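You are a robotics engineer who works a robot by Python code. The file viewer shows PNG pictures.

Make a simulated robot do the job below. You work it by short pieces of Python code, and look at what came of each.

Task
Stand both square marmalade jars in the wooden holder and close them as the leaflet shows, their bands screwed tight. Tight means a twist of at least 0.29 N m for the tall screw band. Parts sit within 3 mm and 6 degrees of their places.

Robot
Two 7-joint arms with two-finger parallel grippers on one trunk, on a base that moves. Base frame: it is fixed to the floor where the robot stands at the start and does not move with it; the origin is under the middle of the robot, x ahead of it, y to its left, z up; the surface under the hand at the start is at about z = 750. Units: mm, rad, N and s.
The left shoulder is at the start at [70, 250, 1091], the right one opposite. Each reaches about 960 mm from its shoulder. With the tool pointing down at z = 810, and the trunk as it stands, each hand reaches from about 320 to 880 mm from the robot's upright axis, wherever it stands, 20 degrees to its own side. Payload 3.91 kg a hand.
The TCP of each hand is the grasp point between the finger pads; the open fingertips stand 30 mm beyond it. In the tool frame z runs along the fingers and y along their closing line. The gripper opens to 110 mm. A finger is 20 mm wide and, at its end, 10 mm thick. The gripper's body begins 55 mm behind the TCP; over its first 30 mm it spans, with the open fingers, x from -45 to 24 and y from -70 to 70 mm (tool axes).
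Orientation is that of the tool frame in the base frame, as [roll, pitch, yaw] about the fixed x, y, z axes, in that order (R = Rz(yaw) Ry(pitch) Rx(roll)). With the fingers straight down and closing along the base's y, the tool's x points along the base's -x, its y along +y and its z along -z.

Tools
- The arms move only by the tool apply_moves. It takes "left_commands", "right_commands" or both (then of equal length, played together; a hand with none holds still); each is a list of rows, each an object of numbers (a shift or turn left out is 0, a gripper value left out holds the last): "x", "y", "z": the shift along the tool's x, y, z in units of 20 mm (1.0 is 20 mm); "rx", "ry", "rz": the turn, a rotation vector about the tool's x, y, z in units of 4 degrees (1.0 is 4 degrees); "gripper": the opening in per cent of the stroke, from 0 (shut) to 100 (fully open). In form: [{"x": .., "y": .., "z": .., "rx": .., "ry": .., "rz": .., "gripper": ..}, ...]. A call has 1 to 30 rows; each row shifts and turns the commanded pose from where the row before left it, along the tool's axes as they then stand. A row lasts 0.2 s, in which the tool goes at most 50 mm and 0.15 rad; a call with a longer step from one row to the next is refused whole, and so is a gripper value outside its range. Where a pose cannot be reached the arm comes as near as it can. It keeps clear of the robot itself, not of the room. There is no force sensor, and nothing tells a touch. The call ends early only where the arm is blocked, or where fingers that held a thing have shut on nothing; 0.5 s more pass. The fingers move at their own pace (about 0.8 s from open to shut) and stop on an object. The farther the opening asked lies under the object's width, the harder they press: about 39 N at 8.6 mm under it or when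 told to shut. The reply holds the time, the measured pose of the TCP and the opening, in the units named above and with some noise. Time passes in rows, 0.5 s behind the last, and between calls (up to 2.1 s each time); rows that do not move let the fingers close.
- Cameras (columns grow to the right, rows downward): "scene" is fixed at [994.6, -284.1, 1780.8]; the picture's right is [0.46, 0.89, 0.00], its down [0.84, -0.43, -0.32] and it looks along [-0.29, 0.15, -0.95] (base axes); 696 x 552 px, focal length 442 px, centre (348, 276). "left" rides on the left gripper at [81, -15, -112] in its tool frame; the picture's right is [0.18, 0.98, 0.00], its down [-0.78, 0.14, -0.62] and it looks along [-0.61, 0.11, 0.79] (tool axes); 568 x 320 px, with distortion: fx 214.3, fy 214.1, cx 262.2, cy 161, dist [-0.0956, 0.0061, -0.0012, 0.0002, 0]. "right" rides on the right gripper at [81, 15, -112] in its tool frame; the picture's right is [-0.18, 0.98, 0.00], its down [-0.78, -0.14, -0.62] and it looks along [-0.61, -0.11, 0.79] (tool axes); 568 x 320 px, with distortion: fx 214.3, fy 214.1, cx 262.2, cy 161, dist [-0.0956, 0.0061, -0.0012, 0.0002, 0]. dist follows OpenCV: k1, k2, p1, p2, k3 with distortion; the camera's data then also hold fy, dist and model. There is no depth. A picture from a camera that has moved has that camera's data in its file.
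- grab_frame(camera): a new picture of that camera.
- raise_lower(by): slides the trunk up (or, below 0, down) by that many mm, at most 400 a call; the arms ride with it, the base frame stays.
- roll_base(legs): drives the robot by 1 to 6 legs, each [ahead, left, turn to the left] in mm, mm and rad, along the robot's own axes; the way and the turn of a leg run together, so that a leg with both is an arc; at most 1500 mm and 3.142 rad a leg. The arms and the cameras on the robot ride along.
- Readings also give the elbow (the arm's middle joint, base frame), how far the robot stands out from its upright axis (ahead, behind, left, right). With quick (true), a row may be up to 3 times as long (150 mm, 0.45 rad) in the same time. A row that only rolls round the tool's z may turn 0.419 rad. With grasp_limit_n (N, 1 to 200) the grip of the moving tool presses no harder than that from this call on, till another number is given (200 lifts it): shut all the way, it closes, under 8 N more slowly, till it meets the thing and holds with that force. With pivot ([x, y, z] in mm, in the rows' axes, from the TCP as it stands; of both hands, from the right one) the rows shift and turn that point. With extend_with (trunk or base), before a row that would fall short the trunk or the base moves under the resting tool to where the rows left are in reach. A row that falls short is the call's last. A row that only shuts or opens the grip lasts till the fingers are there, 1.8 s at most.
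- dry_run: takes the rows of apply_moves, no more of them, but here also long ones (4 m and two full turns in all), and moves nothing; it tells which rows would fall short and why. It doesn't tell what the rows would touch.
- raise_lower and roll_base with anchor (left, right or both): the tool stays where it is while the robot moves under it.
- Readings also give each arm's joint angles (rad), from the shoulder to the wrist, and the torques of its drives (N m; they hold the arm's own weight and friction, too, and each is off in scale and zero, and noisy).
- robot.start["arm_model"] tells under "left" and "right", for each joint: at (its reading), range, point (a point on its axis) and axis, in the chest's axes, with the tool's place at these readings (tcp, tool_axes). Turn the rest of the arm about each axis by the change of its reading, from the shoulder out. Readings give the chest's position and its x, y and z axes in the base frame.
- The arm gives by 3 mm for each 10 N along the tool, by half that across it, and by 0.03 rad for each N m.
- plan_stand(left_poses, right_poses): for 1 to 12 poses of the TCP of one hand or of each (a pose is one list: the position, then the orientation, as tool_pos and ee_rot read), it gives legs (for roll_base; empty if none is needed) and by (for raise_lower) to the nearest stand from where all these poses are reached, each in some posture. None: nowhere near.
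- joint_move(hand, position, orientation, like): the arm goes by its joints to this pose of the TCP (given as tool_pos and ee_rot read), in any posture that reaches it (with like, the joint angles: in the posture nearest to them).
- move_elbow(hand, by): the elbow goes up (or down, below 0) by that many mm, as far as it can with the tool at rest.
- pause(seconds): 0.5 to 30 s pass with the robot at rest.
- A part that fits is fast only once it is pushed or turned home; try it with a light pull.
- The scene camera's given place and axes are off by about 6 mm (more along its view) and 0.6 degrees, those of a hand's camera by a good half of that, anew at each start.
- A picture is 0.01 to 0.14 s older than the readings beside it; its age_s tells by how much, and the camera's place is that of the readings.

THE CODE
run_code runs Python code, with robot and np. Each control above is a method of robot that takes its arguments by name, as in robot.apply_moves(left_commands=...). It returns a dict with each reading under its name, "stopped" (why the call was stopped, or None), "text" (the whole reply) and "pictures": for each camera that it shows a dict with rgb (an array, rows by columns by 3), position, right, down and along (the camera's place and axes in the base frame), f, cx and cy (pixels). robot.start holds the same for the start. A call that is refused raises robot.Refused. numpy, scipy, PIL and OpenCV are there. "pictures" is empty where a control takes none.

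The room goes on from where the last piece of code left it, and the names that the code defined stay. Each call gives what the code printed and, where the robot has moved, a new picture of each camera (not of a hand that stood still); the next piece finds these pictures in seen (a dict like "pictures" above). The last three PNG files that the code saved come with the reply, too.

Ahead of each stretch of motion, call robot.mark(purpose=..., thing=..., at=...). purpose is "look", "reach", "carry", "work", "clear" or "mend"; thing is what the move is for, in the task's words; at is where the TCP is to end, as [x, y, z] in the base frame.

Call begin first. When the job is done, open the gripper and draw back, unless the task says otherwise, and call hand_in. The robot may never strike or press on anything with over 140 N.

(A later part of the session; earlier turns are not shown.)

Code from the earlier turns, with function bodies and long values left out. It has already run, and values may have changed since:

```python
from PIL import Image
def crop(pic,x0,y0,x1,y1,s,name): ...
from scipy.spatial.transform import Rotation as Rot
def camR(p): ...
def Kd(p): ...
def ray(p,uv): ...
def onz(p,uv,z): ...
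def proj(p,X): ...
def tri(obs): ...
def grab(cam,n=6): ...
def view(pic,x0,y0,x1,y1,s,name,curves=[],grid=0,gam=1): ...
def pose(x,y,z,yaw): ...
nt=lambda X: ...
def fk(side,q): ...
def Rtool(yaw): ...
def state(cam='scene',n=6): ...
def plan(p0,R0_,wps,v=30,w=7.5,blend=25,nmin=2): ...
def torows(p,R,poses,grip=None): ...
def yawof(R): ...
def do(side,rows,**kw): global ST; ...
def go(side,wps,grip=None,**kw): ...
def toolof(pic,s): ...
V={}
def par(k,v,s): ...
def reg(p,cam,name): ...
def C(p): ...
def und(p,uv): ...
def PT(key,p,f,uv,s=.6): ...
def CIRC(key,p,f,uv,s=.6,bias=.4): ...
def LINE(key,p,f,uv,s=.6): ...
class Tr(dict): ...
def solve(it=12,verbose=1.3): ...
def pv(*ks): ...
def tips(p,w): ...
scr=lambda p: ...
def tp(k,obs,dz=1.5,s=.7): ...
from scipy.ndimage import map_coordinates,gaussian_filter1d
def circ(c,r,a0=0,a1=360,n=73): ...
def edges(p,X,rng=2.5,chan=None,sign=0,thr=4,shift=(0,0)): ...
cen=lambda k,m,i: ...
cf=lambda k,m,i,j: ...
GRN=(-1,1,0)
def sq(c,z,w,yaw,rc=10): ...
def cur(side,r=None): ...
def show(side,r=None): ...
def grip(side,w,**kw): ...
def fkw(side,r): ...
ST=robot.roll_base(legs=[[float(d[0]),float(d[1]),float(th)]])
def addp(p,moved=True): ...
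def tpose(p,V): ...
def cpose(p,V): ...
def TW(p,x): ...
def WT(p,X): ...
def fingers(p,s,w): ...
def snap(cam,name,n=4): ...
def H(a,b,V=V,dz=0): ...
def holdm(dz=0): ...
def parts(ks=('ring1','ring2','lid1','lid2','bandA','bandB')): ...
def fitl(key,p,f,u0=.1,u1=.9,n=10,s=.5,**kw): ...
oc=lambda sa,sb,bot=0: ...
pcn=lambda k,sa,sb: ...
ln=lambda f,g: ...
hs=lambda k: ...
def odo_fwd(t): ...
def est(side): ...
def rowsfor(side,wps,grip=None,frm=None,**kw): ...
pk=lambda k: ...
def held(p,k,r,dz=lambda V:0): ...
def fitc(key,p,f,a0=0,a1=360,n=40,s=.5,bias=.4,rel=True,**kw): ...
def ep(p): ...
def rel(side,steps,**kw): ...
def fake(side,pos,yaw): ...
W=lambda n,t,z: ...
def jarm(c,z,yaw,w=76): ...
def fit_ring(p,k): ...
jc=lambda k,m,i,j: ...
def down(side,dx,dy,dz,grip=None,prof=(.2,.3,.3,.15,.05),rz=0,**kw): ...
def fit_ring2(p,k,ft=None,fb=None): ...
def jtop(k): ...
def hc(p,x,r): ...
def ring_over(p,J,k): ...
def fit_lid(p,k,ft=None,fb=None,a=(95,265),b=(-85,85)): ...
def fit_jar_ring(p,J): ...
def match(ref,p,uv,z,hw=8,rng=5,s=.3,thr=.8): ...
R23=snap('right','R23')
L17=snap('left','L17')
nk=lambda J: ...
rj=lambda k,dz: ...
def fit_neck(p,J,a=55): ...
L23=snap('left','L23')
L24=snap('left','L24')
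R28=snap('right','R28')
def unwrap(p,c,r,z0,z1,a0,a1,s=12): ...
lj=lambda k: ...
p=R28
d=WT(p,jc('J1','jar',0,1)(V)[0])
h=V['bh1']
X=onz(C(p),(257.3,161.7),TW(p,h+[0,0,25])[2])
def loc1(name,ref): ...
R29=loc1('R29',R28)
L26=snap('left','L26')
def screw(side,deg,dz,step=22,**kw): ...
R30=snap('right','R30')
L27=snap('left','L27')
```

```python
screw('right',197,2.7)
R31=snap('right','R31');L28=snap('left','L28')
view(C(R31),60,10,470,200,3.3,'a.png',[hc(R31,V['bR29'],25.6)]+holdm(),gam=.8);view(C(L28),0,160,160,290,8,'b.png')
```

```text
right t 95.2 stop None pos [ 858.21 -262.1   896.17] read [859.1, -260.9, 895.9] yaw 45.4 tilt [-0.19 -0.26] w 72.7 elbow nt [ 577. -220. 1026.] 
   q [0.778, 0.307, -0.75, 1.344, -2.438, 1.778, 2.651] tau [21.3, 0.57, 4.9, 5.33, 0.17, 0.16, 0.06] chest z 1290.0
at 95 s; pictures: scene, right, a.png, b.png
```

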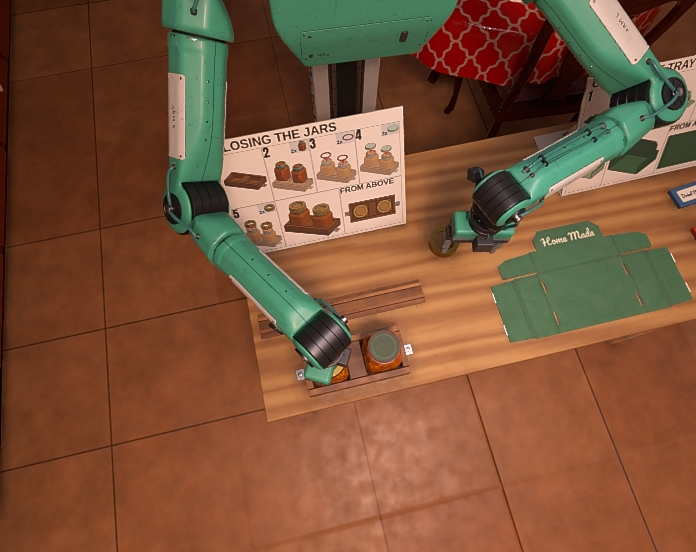

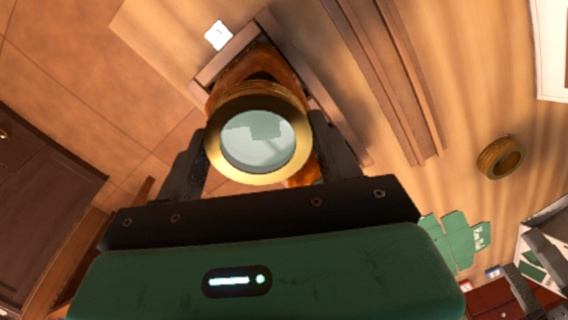

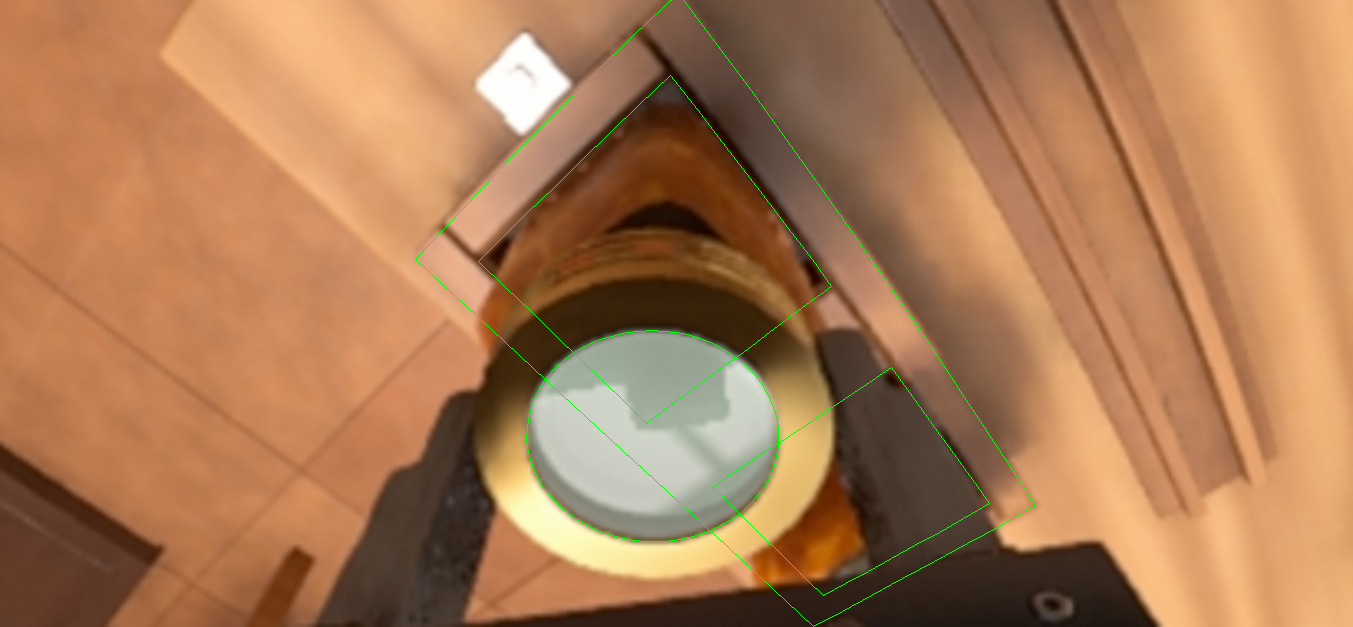

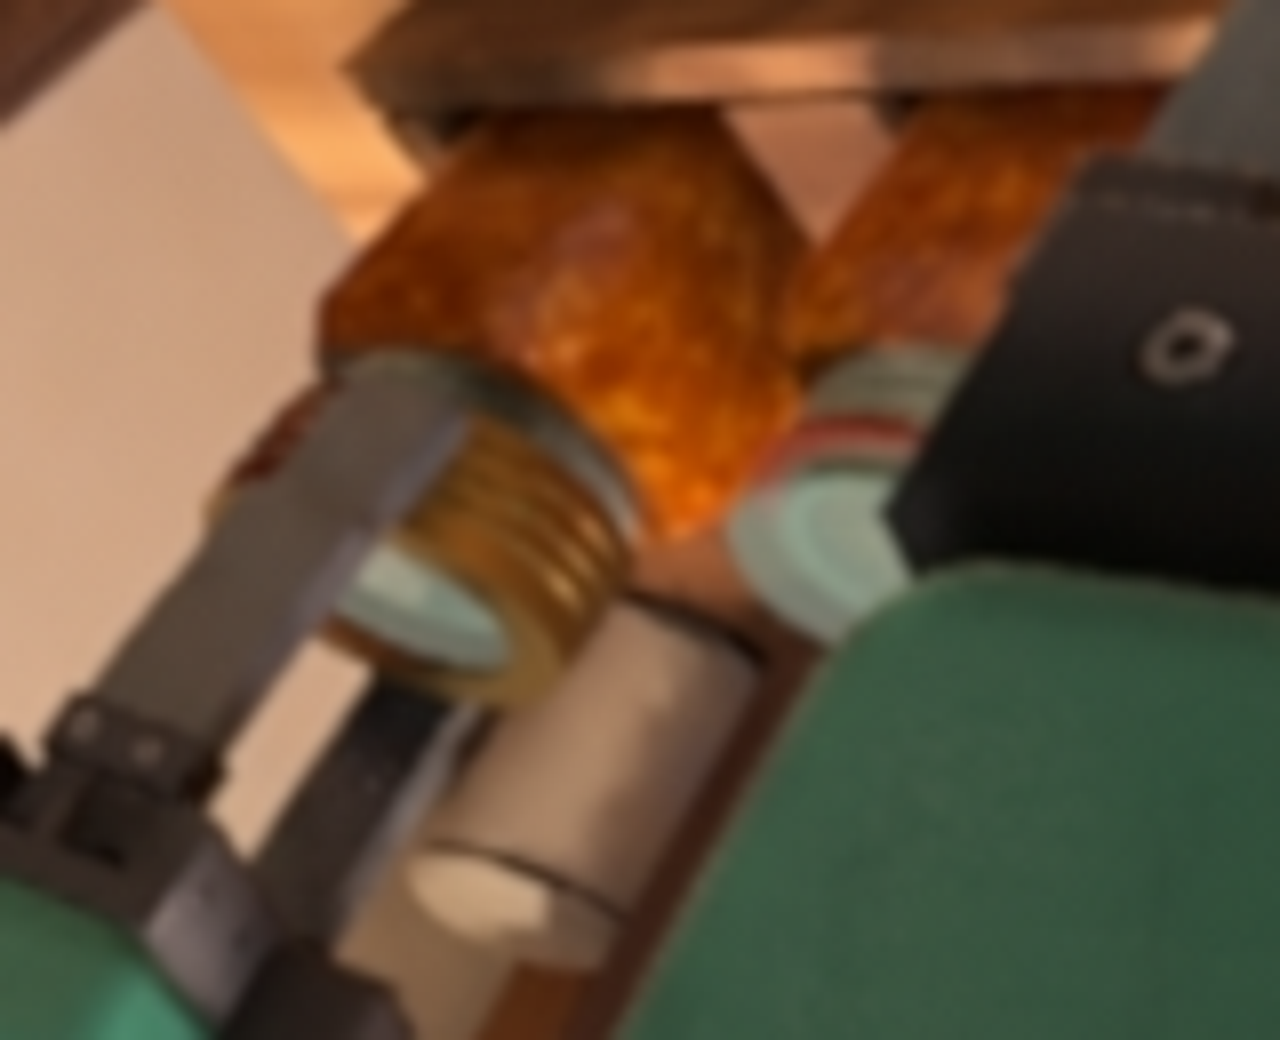

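```python
do('right',[{'gripper':86/1.1}]+[dict(rz=-315/14/4,z=-1/14/20)]*14)
R32=snap('right','R32')
def band_in(p,k,g):
    par(k,g,[2,2,1.5])
    for it in range(3):
        fitc('bho',p,held(p,k,lambda V:V['band'][0]),110,250,bias=1.2,rng=4);fitc('bhi',p,held(p,k,lambda V:V['band'][1]),[(-70,70),(120,240)],bias=.8,rng=4);solve(verbose=2)
    print('band in tool',V[k],'world',TW(p,V[k]));return V[k]
band_in(R32,'b32',[0,0,8.7])
view(C(R32),160,10,470,200,4.4,'a.png',ep(R32),gam=.8)
```

```text
right t 98.9 stop None pos [ 858.67 -260.93  895.67] read [858.9, -260.5, 895.7] yaw 0.4 tilt [-0.06 -0.23] w 85.6 elbow nt [ 628. -288. 1161.] 
   q [1.197, 0.494, -1.506, 1.349, -1.874, 1.389, -2.59] tau [25.87, 0.48, 8.64, 2.54, -0.04, 0.01, 0.01] chest z 1291.6
bad {}
bad {}
bad {}
band in tool [ 0.09 -0.54  8.76] world [ 859.19 -261.02  886.92]
at 99 s; pictures: scene, right, a.png
```

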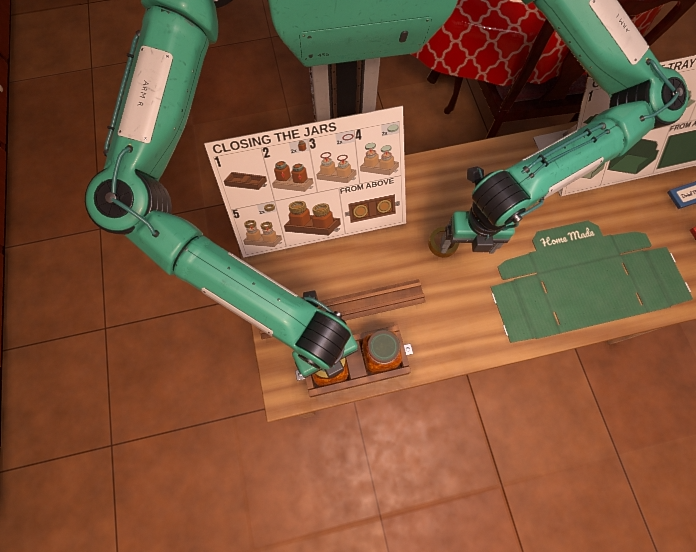

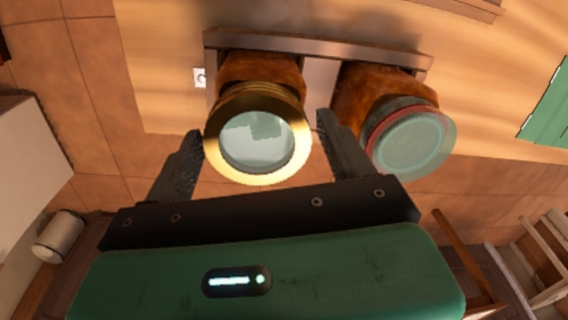

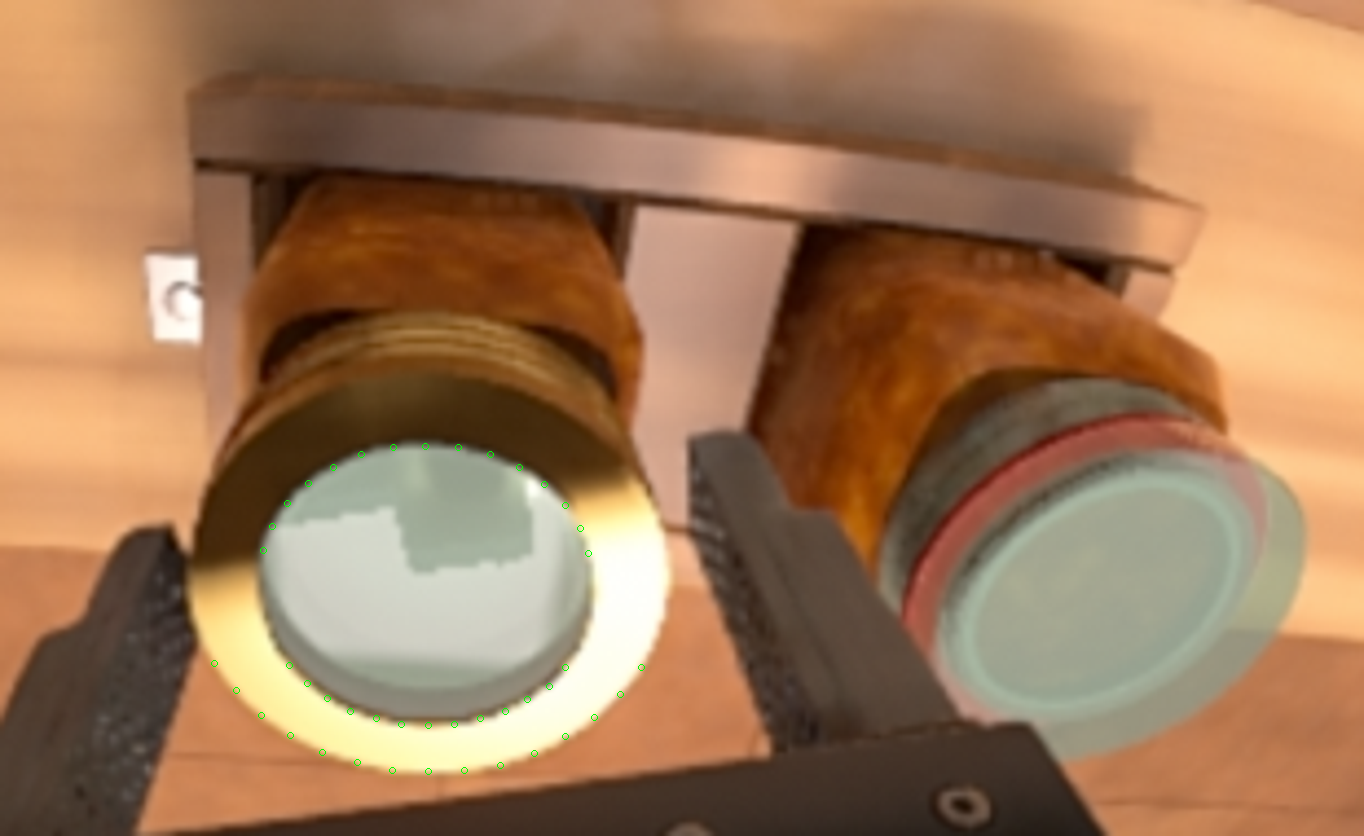

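```python
do('right',[{'gripper':0}]+[dict(rz=180/8/4,z=3.2/8/20)]*8)
R33=snap('right','R33');L29=snap('left','L29');band_in(R33,'b33',[0,0,8.7])
view(C(L29),0,160,160,290,8,'b.png')
```

```text
right t 102.3 stop None pos [ 857.65 -260.64  891.86] read [861.0, -261.6, 892.1] yaw 179.9 tilt [-0.29 -0.23] w 72.2 elbow nt [ 606. -273. 1095.] 
   q [0.988, 0.447, -1.157, 1.344, -2.11, 1.574, 0.471] tau [25.21, -0.21, 8.01, 4.86, 0.23, -0.21, -0.05] chest z 1291.5
bad {('R33', 'bho'): 2.1}
bad {}
bad {}
band in tool [0.23 0.2  9.09] world [ 860.08 -261.12  882.89]
at 102 s; pictures: scene, right, b.png
```

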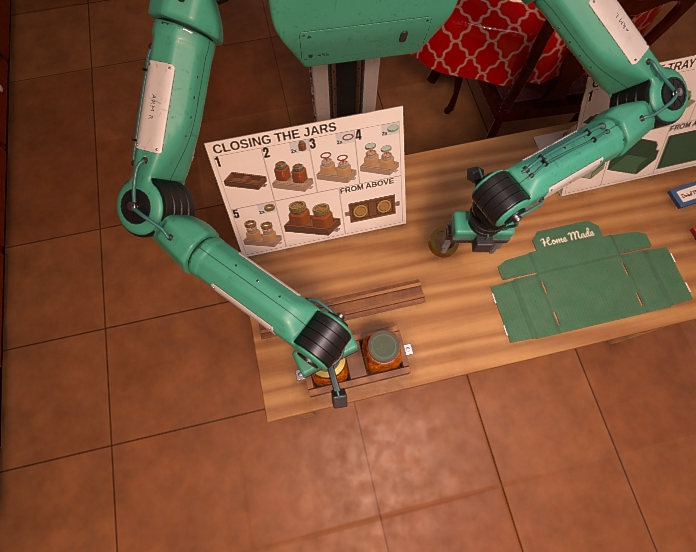

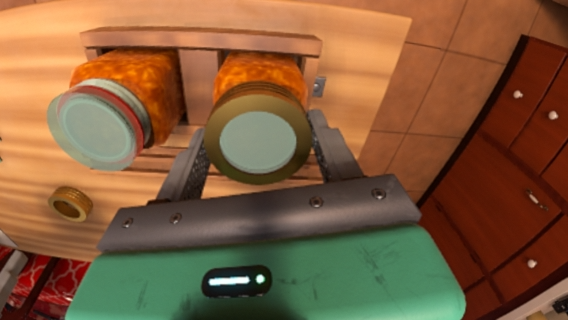

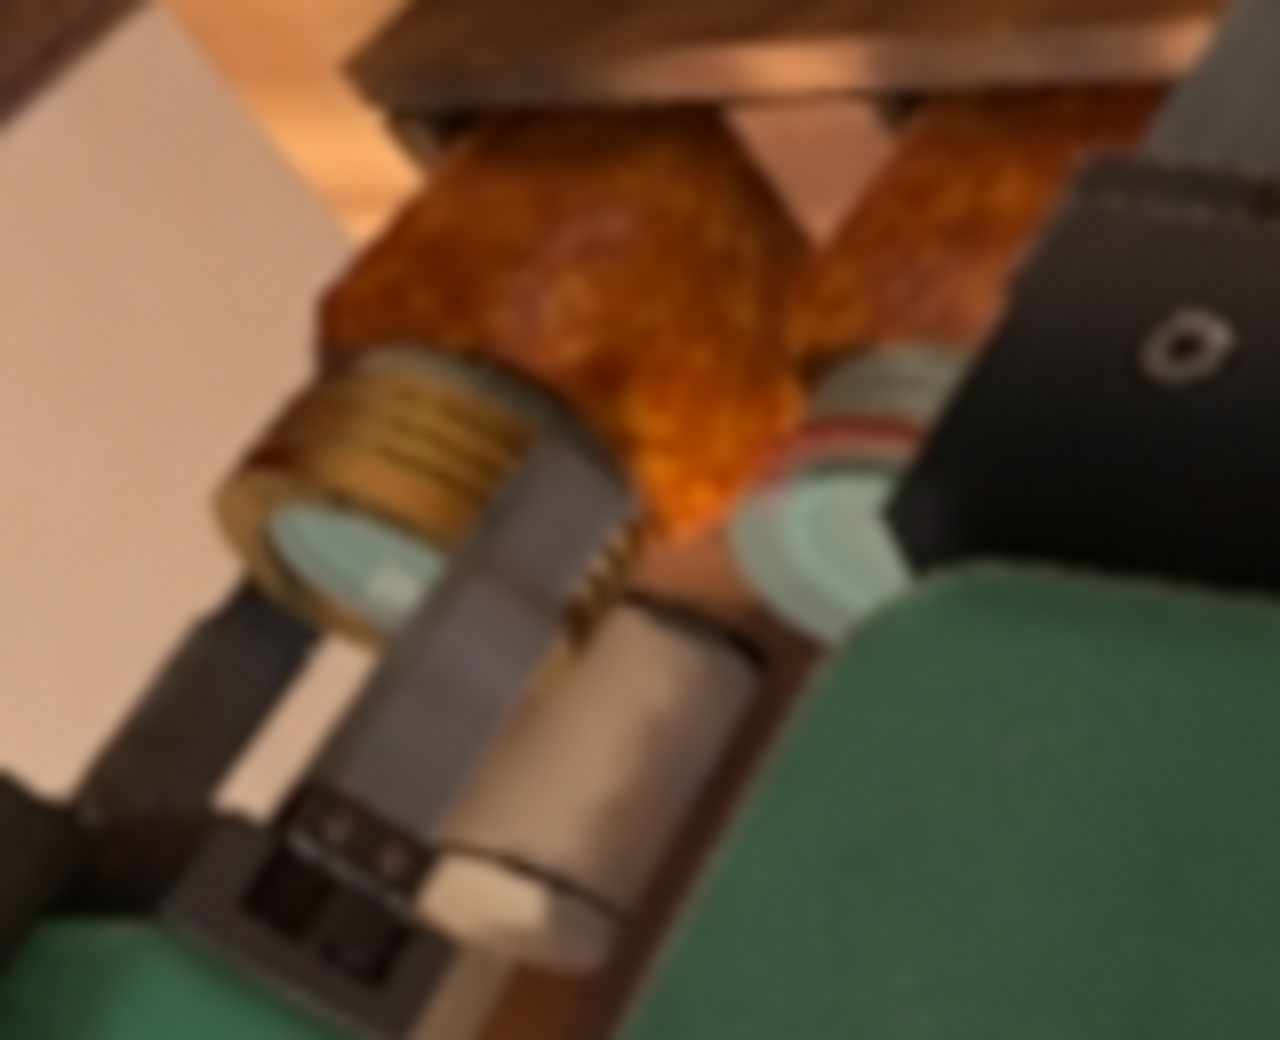

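```python
tot=509
for i in range(4):
    screw('right',28,.5,step=14);tot+=28
    if abs(ST['right_joint torques'][6])>.15 or ST['stopped']: break
print(tot)
R34=snap('right','R34');L30=snap('left','L30');band_in(R34,'b34',[0,0,9])
view(C(L30),0,160,160,290,8,'b.png');view(C(R34),60,10,470,200,3.3,'a.png',holdm(),gam=.8)
```

```text
right t 103.2 stop None pos [ 858.68 -262.03  892.42] read [860.9, -261.7, 891.6] yaw 152.3 tilt [-0.04 -0.13] w 72.2 elbow nt [ 597. -268. 1084.] 
   q [0.951, 0.433, -1.094, 1.344, -2.157, 1.604, 0.934] tau [25.25, -0.05, 7.9, 5.42, 0.17, -0.4, -0.12] chest z 1291.5
right t 104.6 stop None pos [ 857.48 -262.41  891.59] read [859.3, -262.1, 891.4] yaw 124.3 tilt [-0.15 -0.15] w 71.8 elbow nt [ 595. -260. 1068.] 
   q [0.913, 0.414, -1.025, 1.342, -2.208, 1.639, 1.398] tau [25.03, -1.41, 7.28, 5.98, 0.41, -0.55, 0.22] chest z 1291.5
565
bad {}
bad {}
bad {}
band in tool [-0.11  0.18  9.45] world [ 858.69 -262.03  882.04]
at 105 s; pictures: scene, right, b.png, a.png
```

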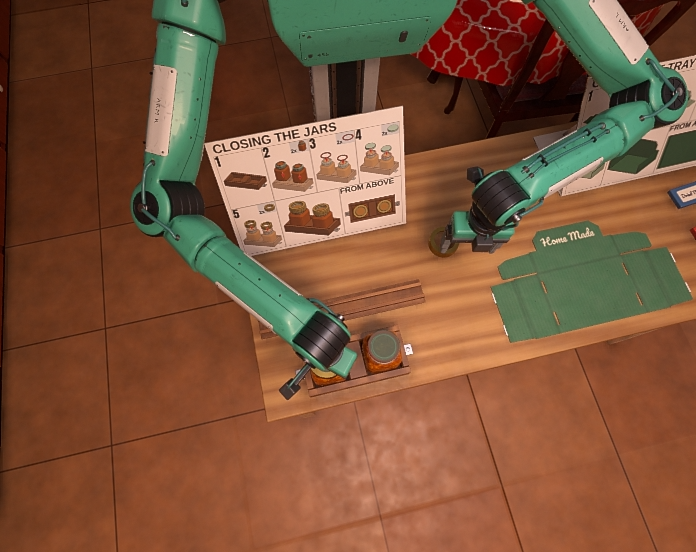

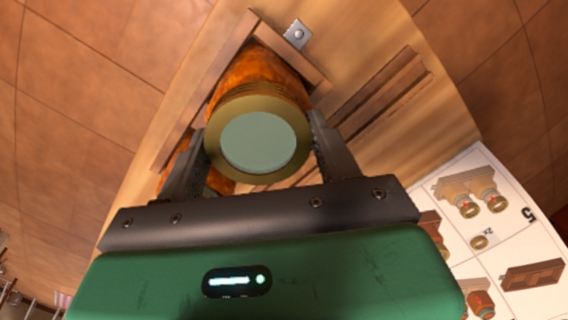

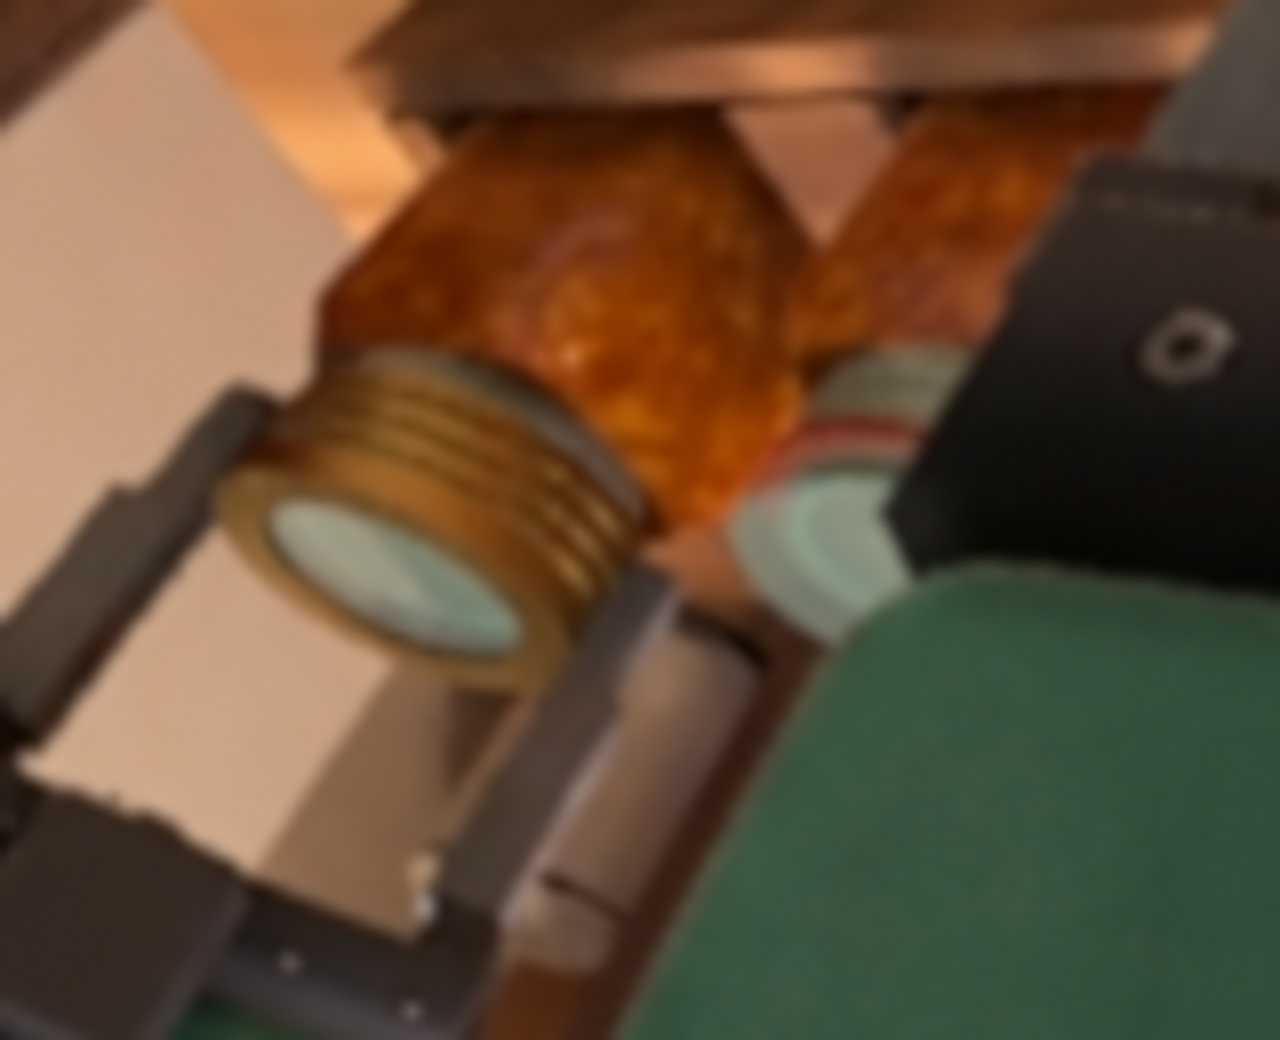

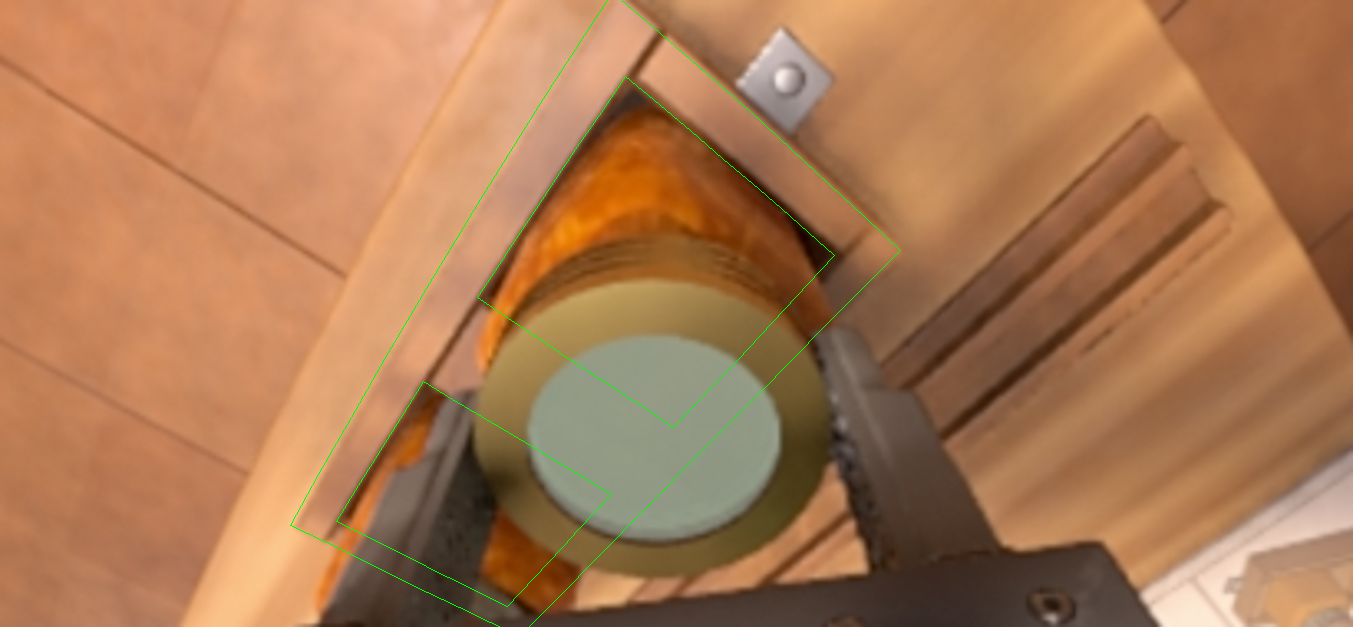

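```python
for i in range(3):
    screw('right',12,.2,step=6);tot+=12
    if abs(ST['right_joint torques'][6])>.5 or ST['stopped']: break
print(tot)
R35=snap('right','R35');L31=snap('left','L31');band_in(R35,'b35',[0,0,9.4])
view(C(L31),0,160,160,290,8,'b.png');view(C(R35),60,10,470,200,3.3,'a.png',holdm(),gam=.8)
```

```text
right t 105.7 stop None pos [ 858.61 -262.27  891.51] read [859.1, -262.0, 891.2] yaw 112.9 tilt [-0.14 -0.17] w 72.2 elbow nt [ 591. -255. 1062.] 
   q [0.887, 0.398, -0.979, 1.34, -2.248, 1.662, 1.576] tau [23.19, -0.93, 7.16, 6.25, 0.62, -1.07, 0.66] chest z 1291.9
577
bad {}
bad {}
bad {}
band in tool [0.3  0.49 9.05] world [ 859.02 -262.37  882.3 ]
at 106 s; pictures: scene, right, b.png, a.png
```

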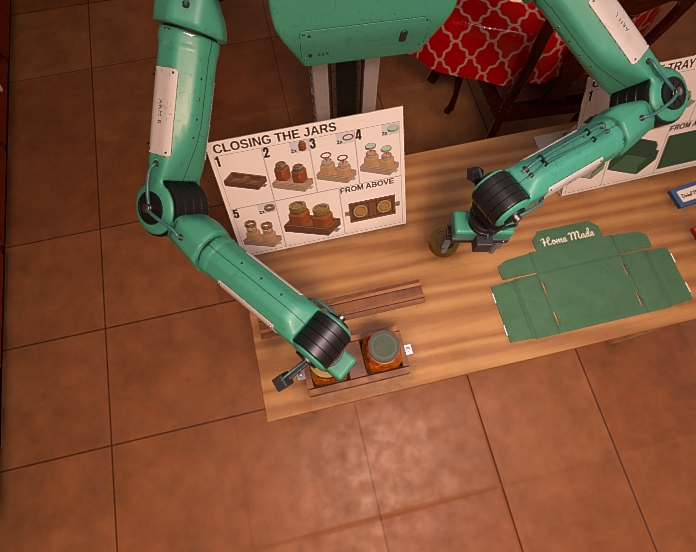

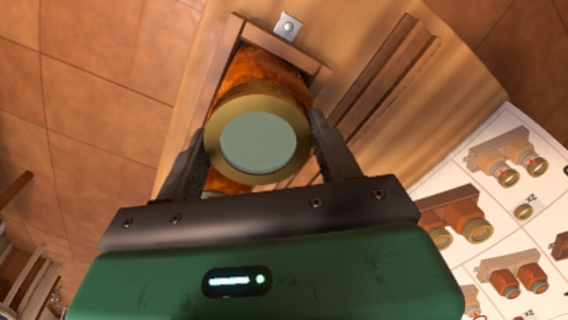

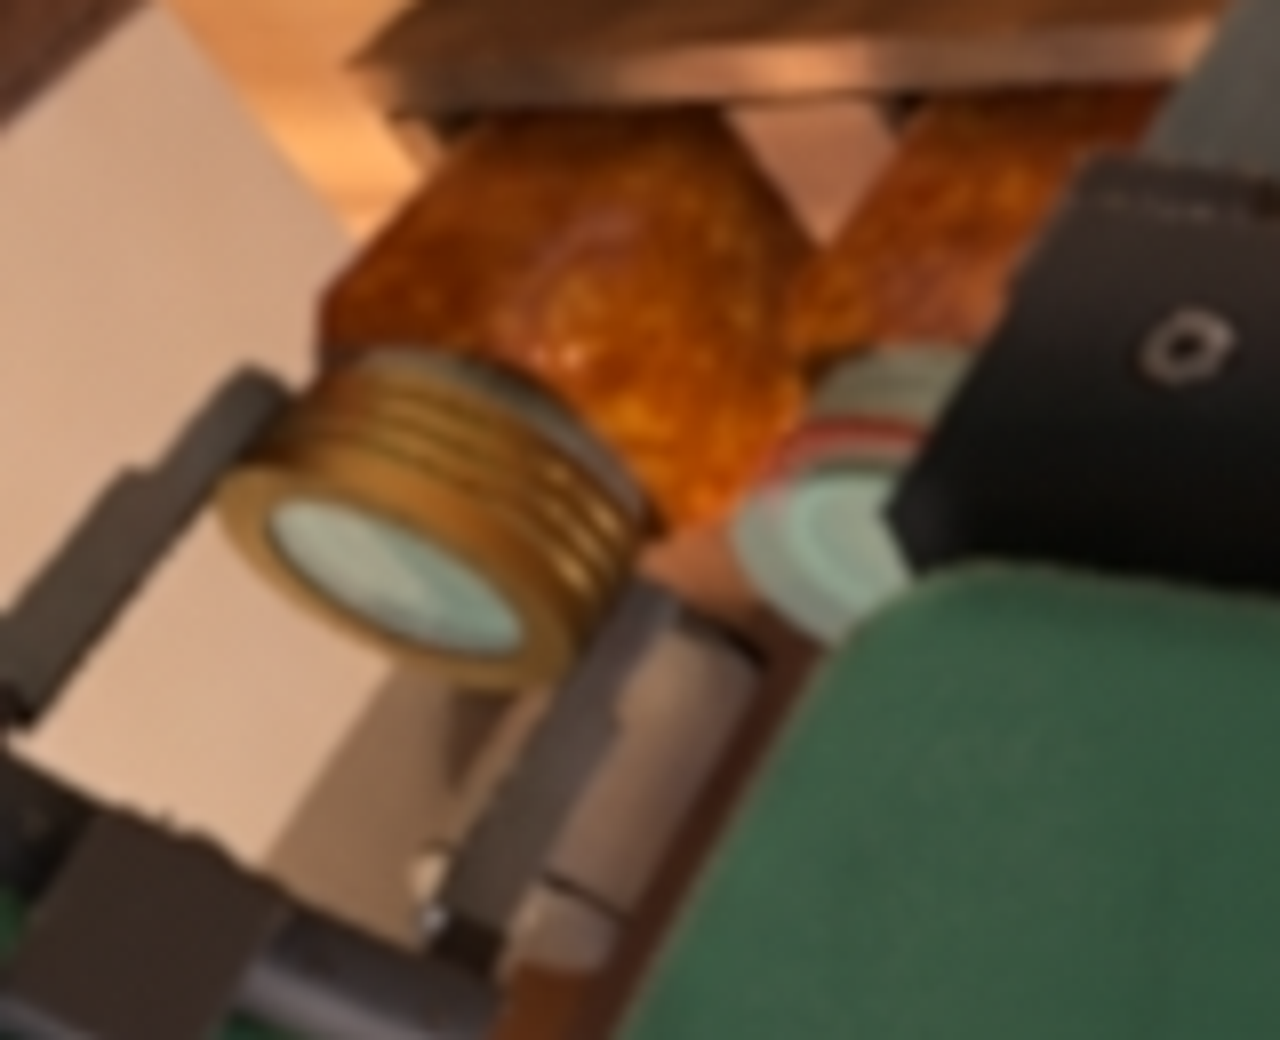

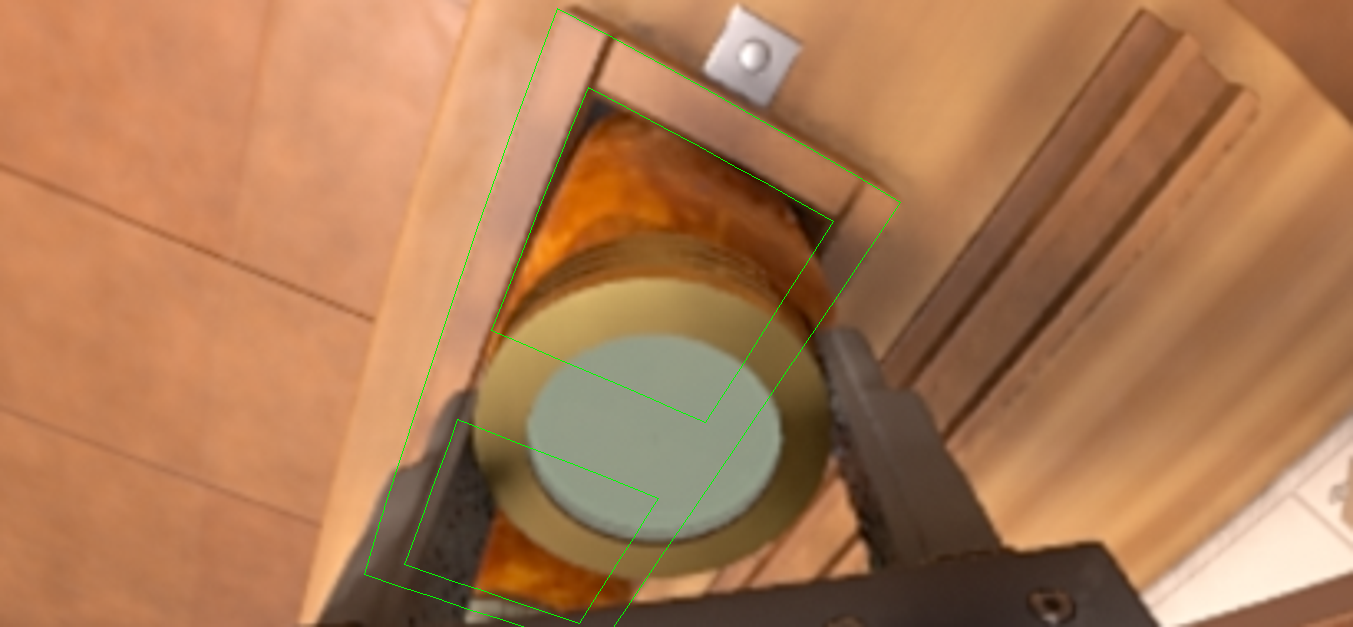

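```python
def surf(c,yaw,s,zz,w=76,rc=17):
    o=sq([0,0],0,w,0,rc)[:,:2];L=np.r_[0,np.cumsum(np.linalg.norm(np.diff(o,axis=0),axis=1))]
    s=np.mod(s,L[-1]);xy=np.c_[np.interp(s,L,o[:,0]),np.interp(s,L,o[:,1]),0*s]
    X=Rot.from_euler('z',yaw,degrees=True).apply(xy)+[c[0],c[1],0];X[:,2]=zz;return X
def tex(p,c,yaw,s0=0,s1=275,z0=780,z1=845,k=4):
    S_,Z_=np.meshgrid(np.arange(s0,s1,1/k),np.arange(z1,z0,-1/k));q=proj(C(p),surf(c,yaw,S_.ravel(),Z_.ravel()))
    return np.stack([map_coordinates(p['rgb'][...,j],[q[:,1],q[:,0]],order=1) for j in range(3)],1).reshape(*S_.shape,3)
L31b=dict(L24);L31b['rgb']=L31['rgb']
a=tex(L24,V['J1'],-14.2);b=tex(L31b,V['J1'],-14.2)
Image.fromarray(np.vstack([a,b]).astype('uint8')).save('a.png')
for uv,zz,hw in[((75,203),835,5),((84,205),825,6),((78,190),810,6),((56,196),825,6),((82,219),840,4),((47,168),784,5),((110,172),784,5)]: match(L24,L31b,uv,zz,hw,thr=2)
for s_ in(45,60,75,90,110,130):
    X=surf(V['J1'],-14.2,np.array([s_*1.]),830);X2=surf(V['J1'],-18.2,np.array([s_*1.]),830);print(s_,proj(C(L24),X),proj(C(L24),X2)-proj(C(L24),X))
c=TW(R35,V['b35'])
view(C(R35),190,15,345,140,8,'b.png',[sq(c,zz,76,-16.2,17) for zz in(784,838)],gam=.8)
S10=snap('scene','S10');view(C(S10),290,340,380,405,13,'c.png',[sq(c,zz,76,-14.2,17) for zz in(784,838)])
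```

```text
match (75, 203) [0.7  1.16] 0.898
match (84, 205) [0.62 1.14] 0.979
match (78, 190) [0.54 0.46] 0.944
match (56, 196) [0.78 0.56] 0.952
match (82, 219) [-0.48 -3.62] 0.662
match (47, 168) [-0.52  1.  ] 0.945
match (110, 172) [0.  0.3] 0.992
45 [[ 87.11 208.34]] [[0.73 1.02]]
60 [[ 82.13 202.37]] [[1.29 1.09]]
75 [[ 76.35 196.18]] [[1.83 1.11]]
90 [[ 67.52 191.92]] [[1.95 0.82]]
110 [[ 57.57 191.74]] [[1.45 0.21]]
130 [[ 48.32 191.89]] [[ 0.89 -0.4 ]]
at 106 s; pictures: a.png, b.png, c.png
```

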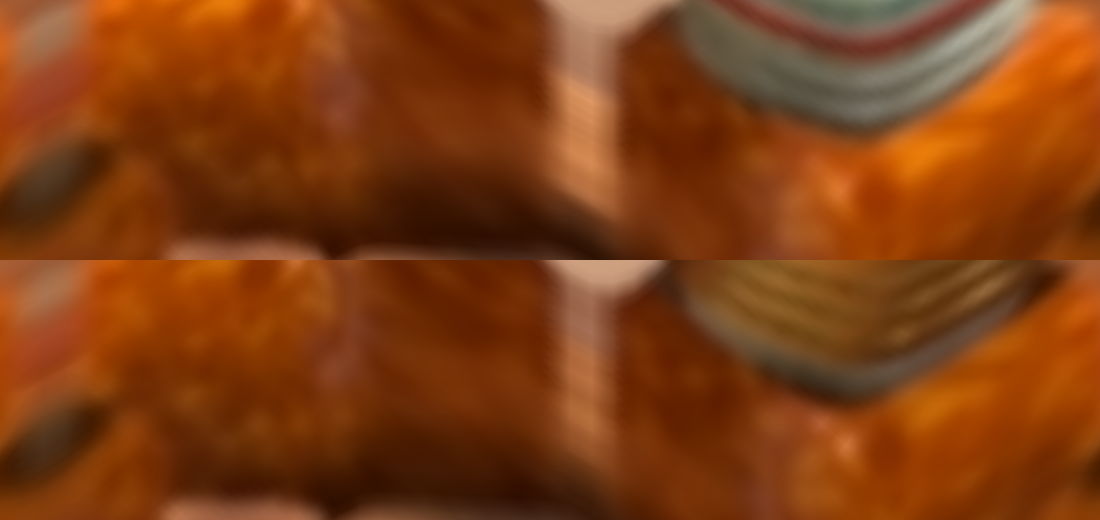

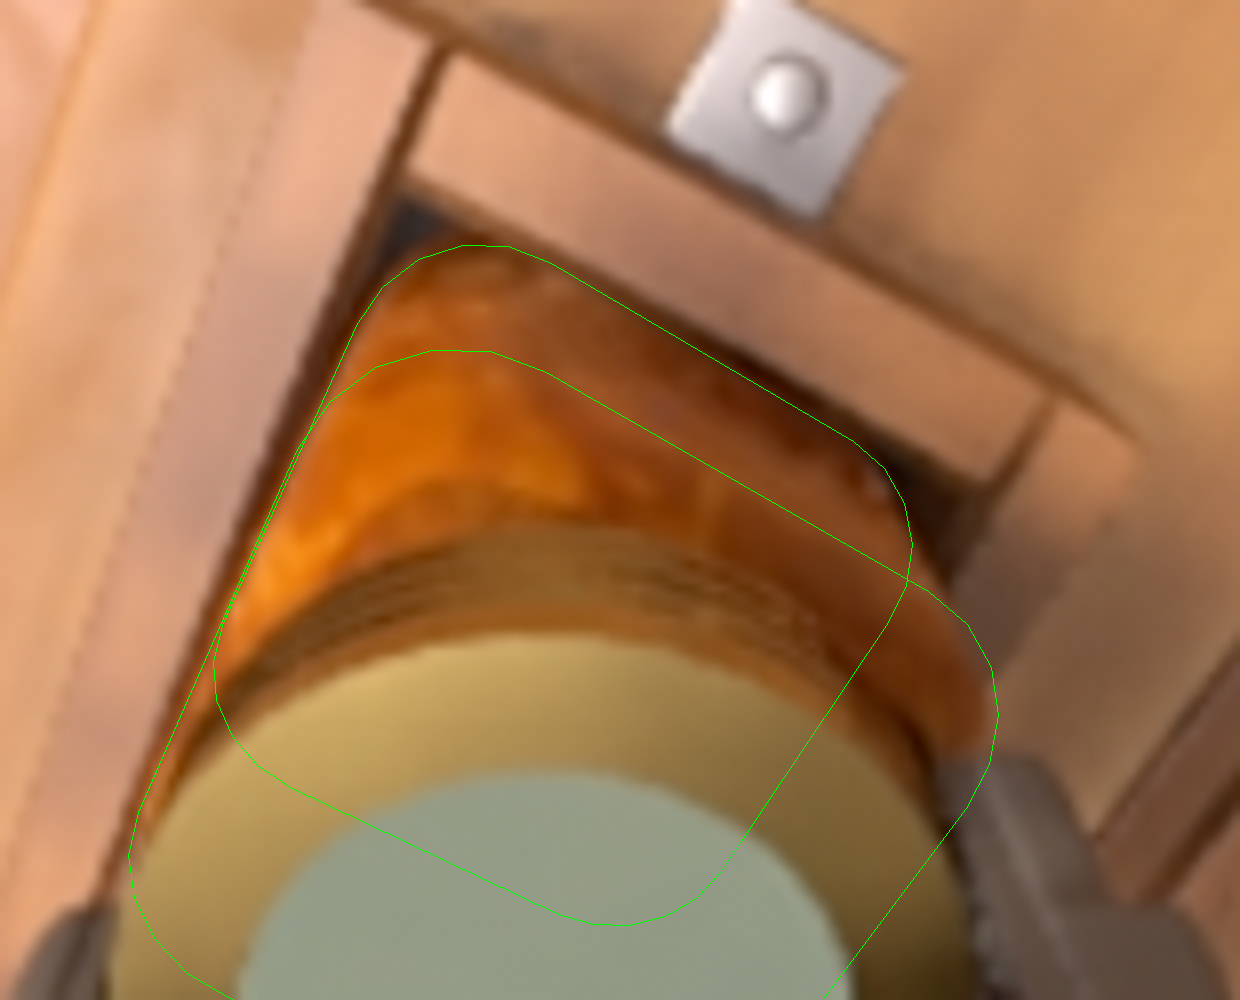

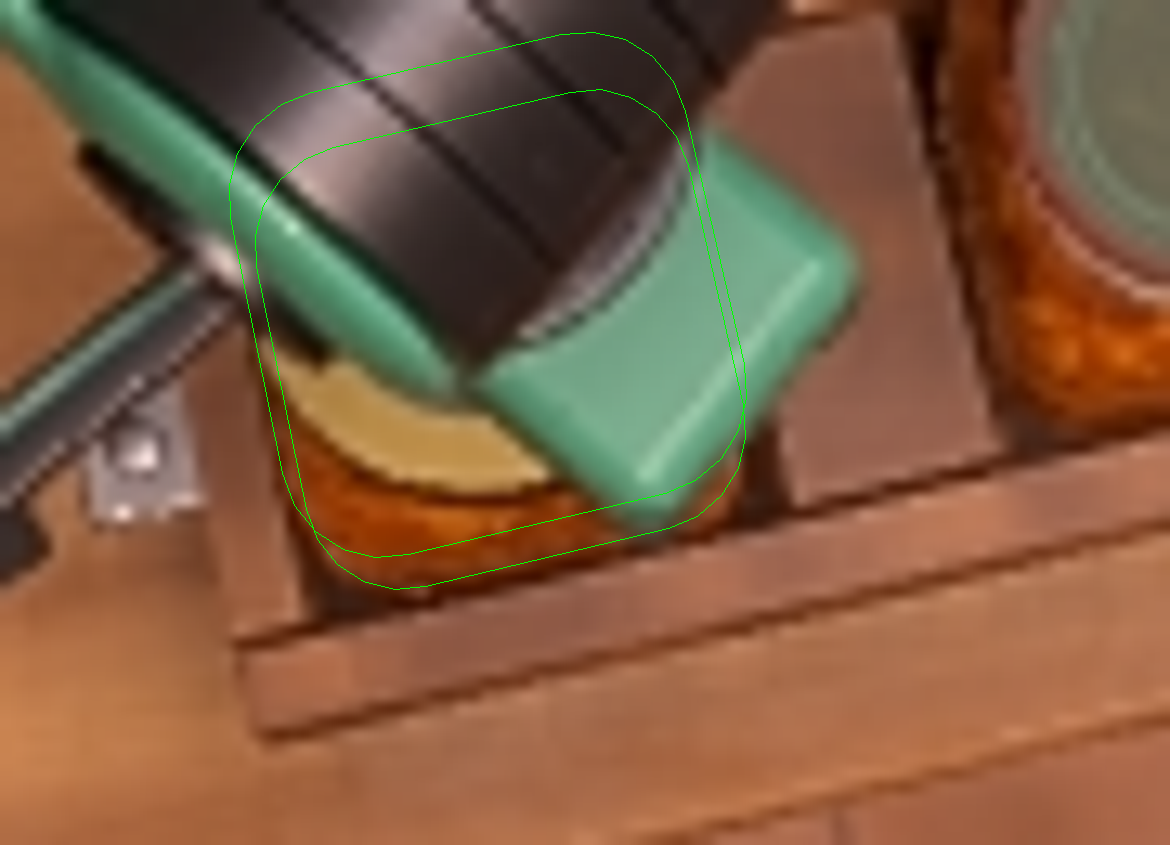

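```python
for pos in(W(850,-200,945),W(880,-200,945),W(900,-200,960),W(850,-190,980)):
    for yaw in(100,113,125):
        q=fake('right',pos,yaw);print(nt(pos),yaw,proj(q,np.array([[*pk(1),875],[*pk(-1),875]])).round().tolist())
fitc('bandBo',L24,cf('bandB','band',0,2),-100,70,rel=False,rng=4,bias=1);fitc('bandBi',L24,cf('bandB','band',1,2),-100,70,rel=False,rng=4,bias=1);solve();pv('bandB')
c=V['bandB'];YL=72
rows=rowsfor('left',[([*c,850],YL-8),([*c,818],YL)],grip=88,v=30,w=8.3,blend=14);print(len(rows))
print(robot.dry_run(left_commands=rows+[dict(z=35/20)])['text']);print(ST['left_joint angles'])
```

```text
[ 850. -200.  945.] 100 [[195.0, 253.0], [199.0, 209.0]]
[ 850. -200.  945.] 113 [[158.0, 242.0], [173.0, 198.0]]
[ 850. -200.  945.] 125 [[123.0, 226.0], [149.0, 183.0]]
[ 880. -200.  945.] 100 [[213.0, 255.0], [221.0, 213.0]]
[ 880. -200.  945.] 113 [[176.0, 247.0], [195.0, 205.0]]
[ 880. -200.  945.] 125 [[142.0, 234.0], [172.0, 194.0]]
[ 900. -200.  960.] 100 [[226.0, 249.0], [237.0, 207.0]]
[ 900. -200.  960.] 113 [[190.0, 242.0], [212.0, 201.0]]
[ 900. -200.  960.] 125 [[157.0, 231.0], [189.0, 192.0]]
[ 850. -190.  980.] 100 [[200.0, 232.0], [205.0, 186.0]]
[ 850. -190.  980.] 113 [[166.0, 221.0], [182.0, 174.0]]
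[ 850. -190.  980.] 125 [[135.0, 205.0], [163.0, 160.0]]
bad {('R0', 'g4'): 1.9, ('L5', 'p6'): 1.4, ('R10', 'rh1ib'): 1.5}
bandB [715.21 131.24] +- [0.54 0.46]
15
every row is in reach
[0.913, 0.747, -1.253, 2.018, 1.075, -1.632, 1.002]
at 106 s; pictures: scene
```

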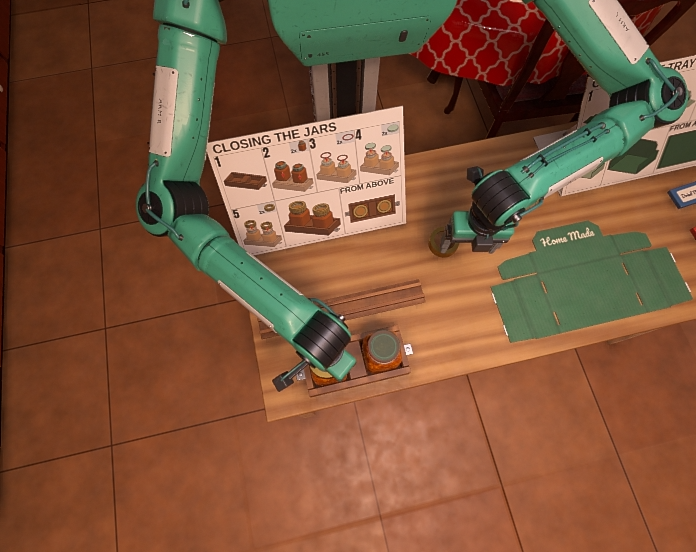

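```python
def sim(side,q,rows,Wt=np.ones(7),r=None):
    r=r or ST;A=np.array(r['chest axes']).T;ch=np.array(r['chest position'])
    q=np.array(q,float);p,R,_,_=fk(side,q);out=[]
    for row in rows:
        dp=R@np.array([row.get(k,0)*20 for k in'xyz']);dr=np.radians([row.get(k,0)*4 for k in('rx','ry','rz')])
        for i in range(4):
            p=p+dp/4;R=R@Rot.from_rotvec(dr/4).as_matrix()
            for j in range(2):
                pc,Rc,pts_,ax=fk(side,q);J=np.r_[np.cross(ax,pc-pts_).T/300,ax.T]
                e=np.r_[(p-pc)/300,Rot.from_matrix(R@Rc.T).as_rotvec()];q+=Wt*(np.linalg.pinv(J*Wt)@e)
        pts_=fk(side,q)[2];out.append((q.copy(),np.array([nt(ch+A@pts_[i]) for i in(1,3,5)])))
    return out
def clear(P3):
    pts_=np.vstack([np.linspace(P3[0],P3[1],20),np.linspace(P3[1],P3[2],20)]);o=[]
    for n0,t0,t1 in((431,-197,228),(449,648,1070)):
        a=np.array([n0,1010.]);b=np.array([n0+155,750.]);u=np.clip((pts_[:,[0,2]]-a)@(b-a)/((b-a)@(b-a)),0,1)
        d=np.linalg.norm(pts_[:,[0,2]]-(a+u[:,None]*(b-a)),axis=1);dt=np.maximum(0,np.maximum(t0-pts_[:,1],pts_[:,1]-t1));o.append(np.hypot(d,dt).min())
    return np.array(o)
o=sim('right',[1.185,0.497,-1.471,1.354,-1.887,1.408,-2.841],[dict(rz=33/4)]*4+[dict(rz=197/8/4)]*8)
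print(o[3][0],o[3][1][1],o[-1][0],o[-1][1][1],clear(o[-1][1]))
def leftplan(YL,Y2,q=None):
    p,R=est('left');c=V['bandB']
    ps=plan(p,R,[([*c,850],YL-8),([*c,818],YL),([*c,784],YL)]);n1=len(ps)
    ps+=plan(ps[-1][0],ps[-1][1],[([*c,830],YL),(W(800,165,935),Y2),([*V['J2'],935],Y2),([*V['J2'],900],Y2)]);n2=len(ps)
    o=sim('left',q or ST['left_joint angles'],torows(p,R,ps)+[dict(rz=5.5)]*15)
    for i in(n1-1,n2-1,-1): print(YL,o[i][0],o[i][1][1].round(),clear(o[i][1]))
    print('min',np.min([clear(x[1]) for x in o],0))
leftplan(72,90);leftplan(-10,90);leftplan(-28,90)
for pos,yaw in((W(790,-170,965),128),(W(780,-160,965),120),(W(800,-180,980),135)):
    q=fake('right',pos,yaw);print(nt(pos),yaw,proj(q,np.array([[*pk(1),875],[*pk(-1),875]])).round().tolist())
    t=est('right')[0];o=sim('right',ST['right_joint angles'],rowsfor('right',[([t[0],t[1],945],113),(pos,yaw)]));print(o[-1][0],o[-1][1][1],clear(o[-1][1]))
```

```text
[ 1.04  0.47 -1.24  1.35 -2.04  1.54 -0.59] [ 610.65 -280.43 1114.4 ] [ 0.76  0.28 -0.69  1.35 -2.49  1.81  2.62] [ 573.29 -212.6  1020.82] [108.78 805.53]
72 [ 0.42  0.68 -1.09  1.96  0.68 -1.54  2.64] [ 492.  632. 1003.] [192.85  36.85]
72 [ 0.94 -0.   -1.01  1.11  0.75 -1.69  2.75] [ 663.  364. 1064.] [232.65 315.74]
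72 [ 1.27  0.09 -1.63  1.11  1.33 -1.36 -2.82] [ 718.  393. 1173.] [295.53 343.45]
min [192.85  36.85]
-10 [ 0.63  0.74 -1.35  1.96  0.77 -1.42  1.34] [ 537.  646. 1045.] [192.82  92.65]
-10 [ 0.91 -0.01 -0.96  1.11  0.71 -1.71  2.73] [ 658.  360. 1057.] [226.84 315.75]
-10 [ 1.26  0.09 -1.61  1.11  1.32 -1.37 -2.82] [ 717.  393. 1170.] [294.39 342.36]
min [192.82  92.65]
-28 [ 0.67  0.75 -1.4   1.96  0.79 -1.4   1.05] [ 546.  647. 1053.] [192.83 103.38]
-28 [ 0.91 -0.02 -0.95  1.11  0.7  -1.71  2.72] [ 657.  358. 1056.] [225.45 315.8 ]
-28 [ 1.26  0.09 -1.61  1.11  1.32 -1.38 -2.82] [ 717.  393. 1169.] [294.11 342.1 ]
min [192.83 103.38]
[ 790. -170.  965.] 128 [[87.0, 181.0], [112.0, 124.0]]
[ 0.79  0.82 -0.87  1.81 -2.05  1.75  1.36] [ 494.34 -391.29 1101.43] [182.24 808.75]
[ 780. -160.  965.] 120 [[103.0, 191.0], [117.0, 131.0]]
[ 0.76  0.81 -0.85  1.85 -2.07  1.77  1.52] [ 491.33 -388.26 1093.93] [176.8  808.75]
[ 800. -180.  980.] 135 [[80.0, 165.0], [115.0, 113.0]]
[ 0.83  0.83 -0.87  1.79 -2.02  1.76  1.21] [ 500.01 -394.37 1112.32] [189.73 808.75]
at 106 s; pictures: none, as the robot has not moved
```

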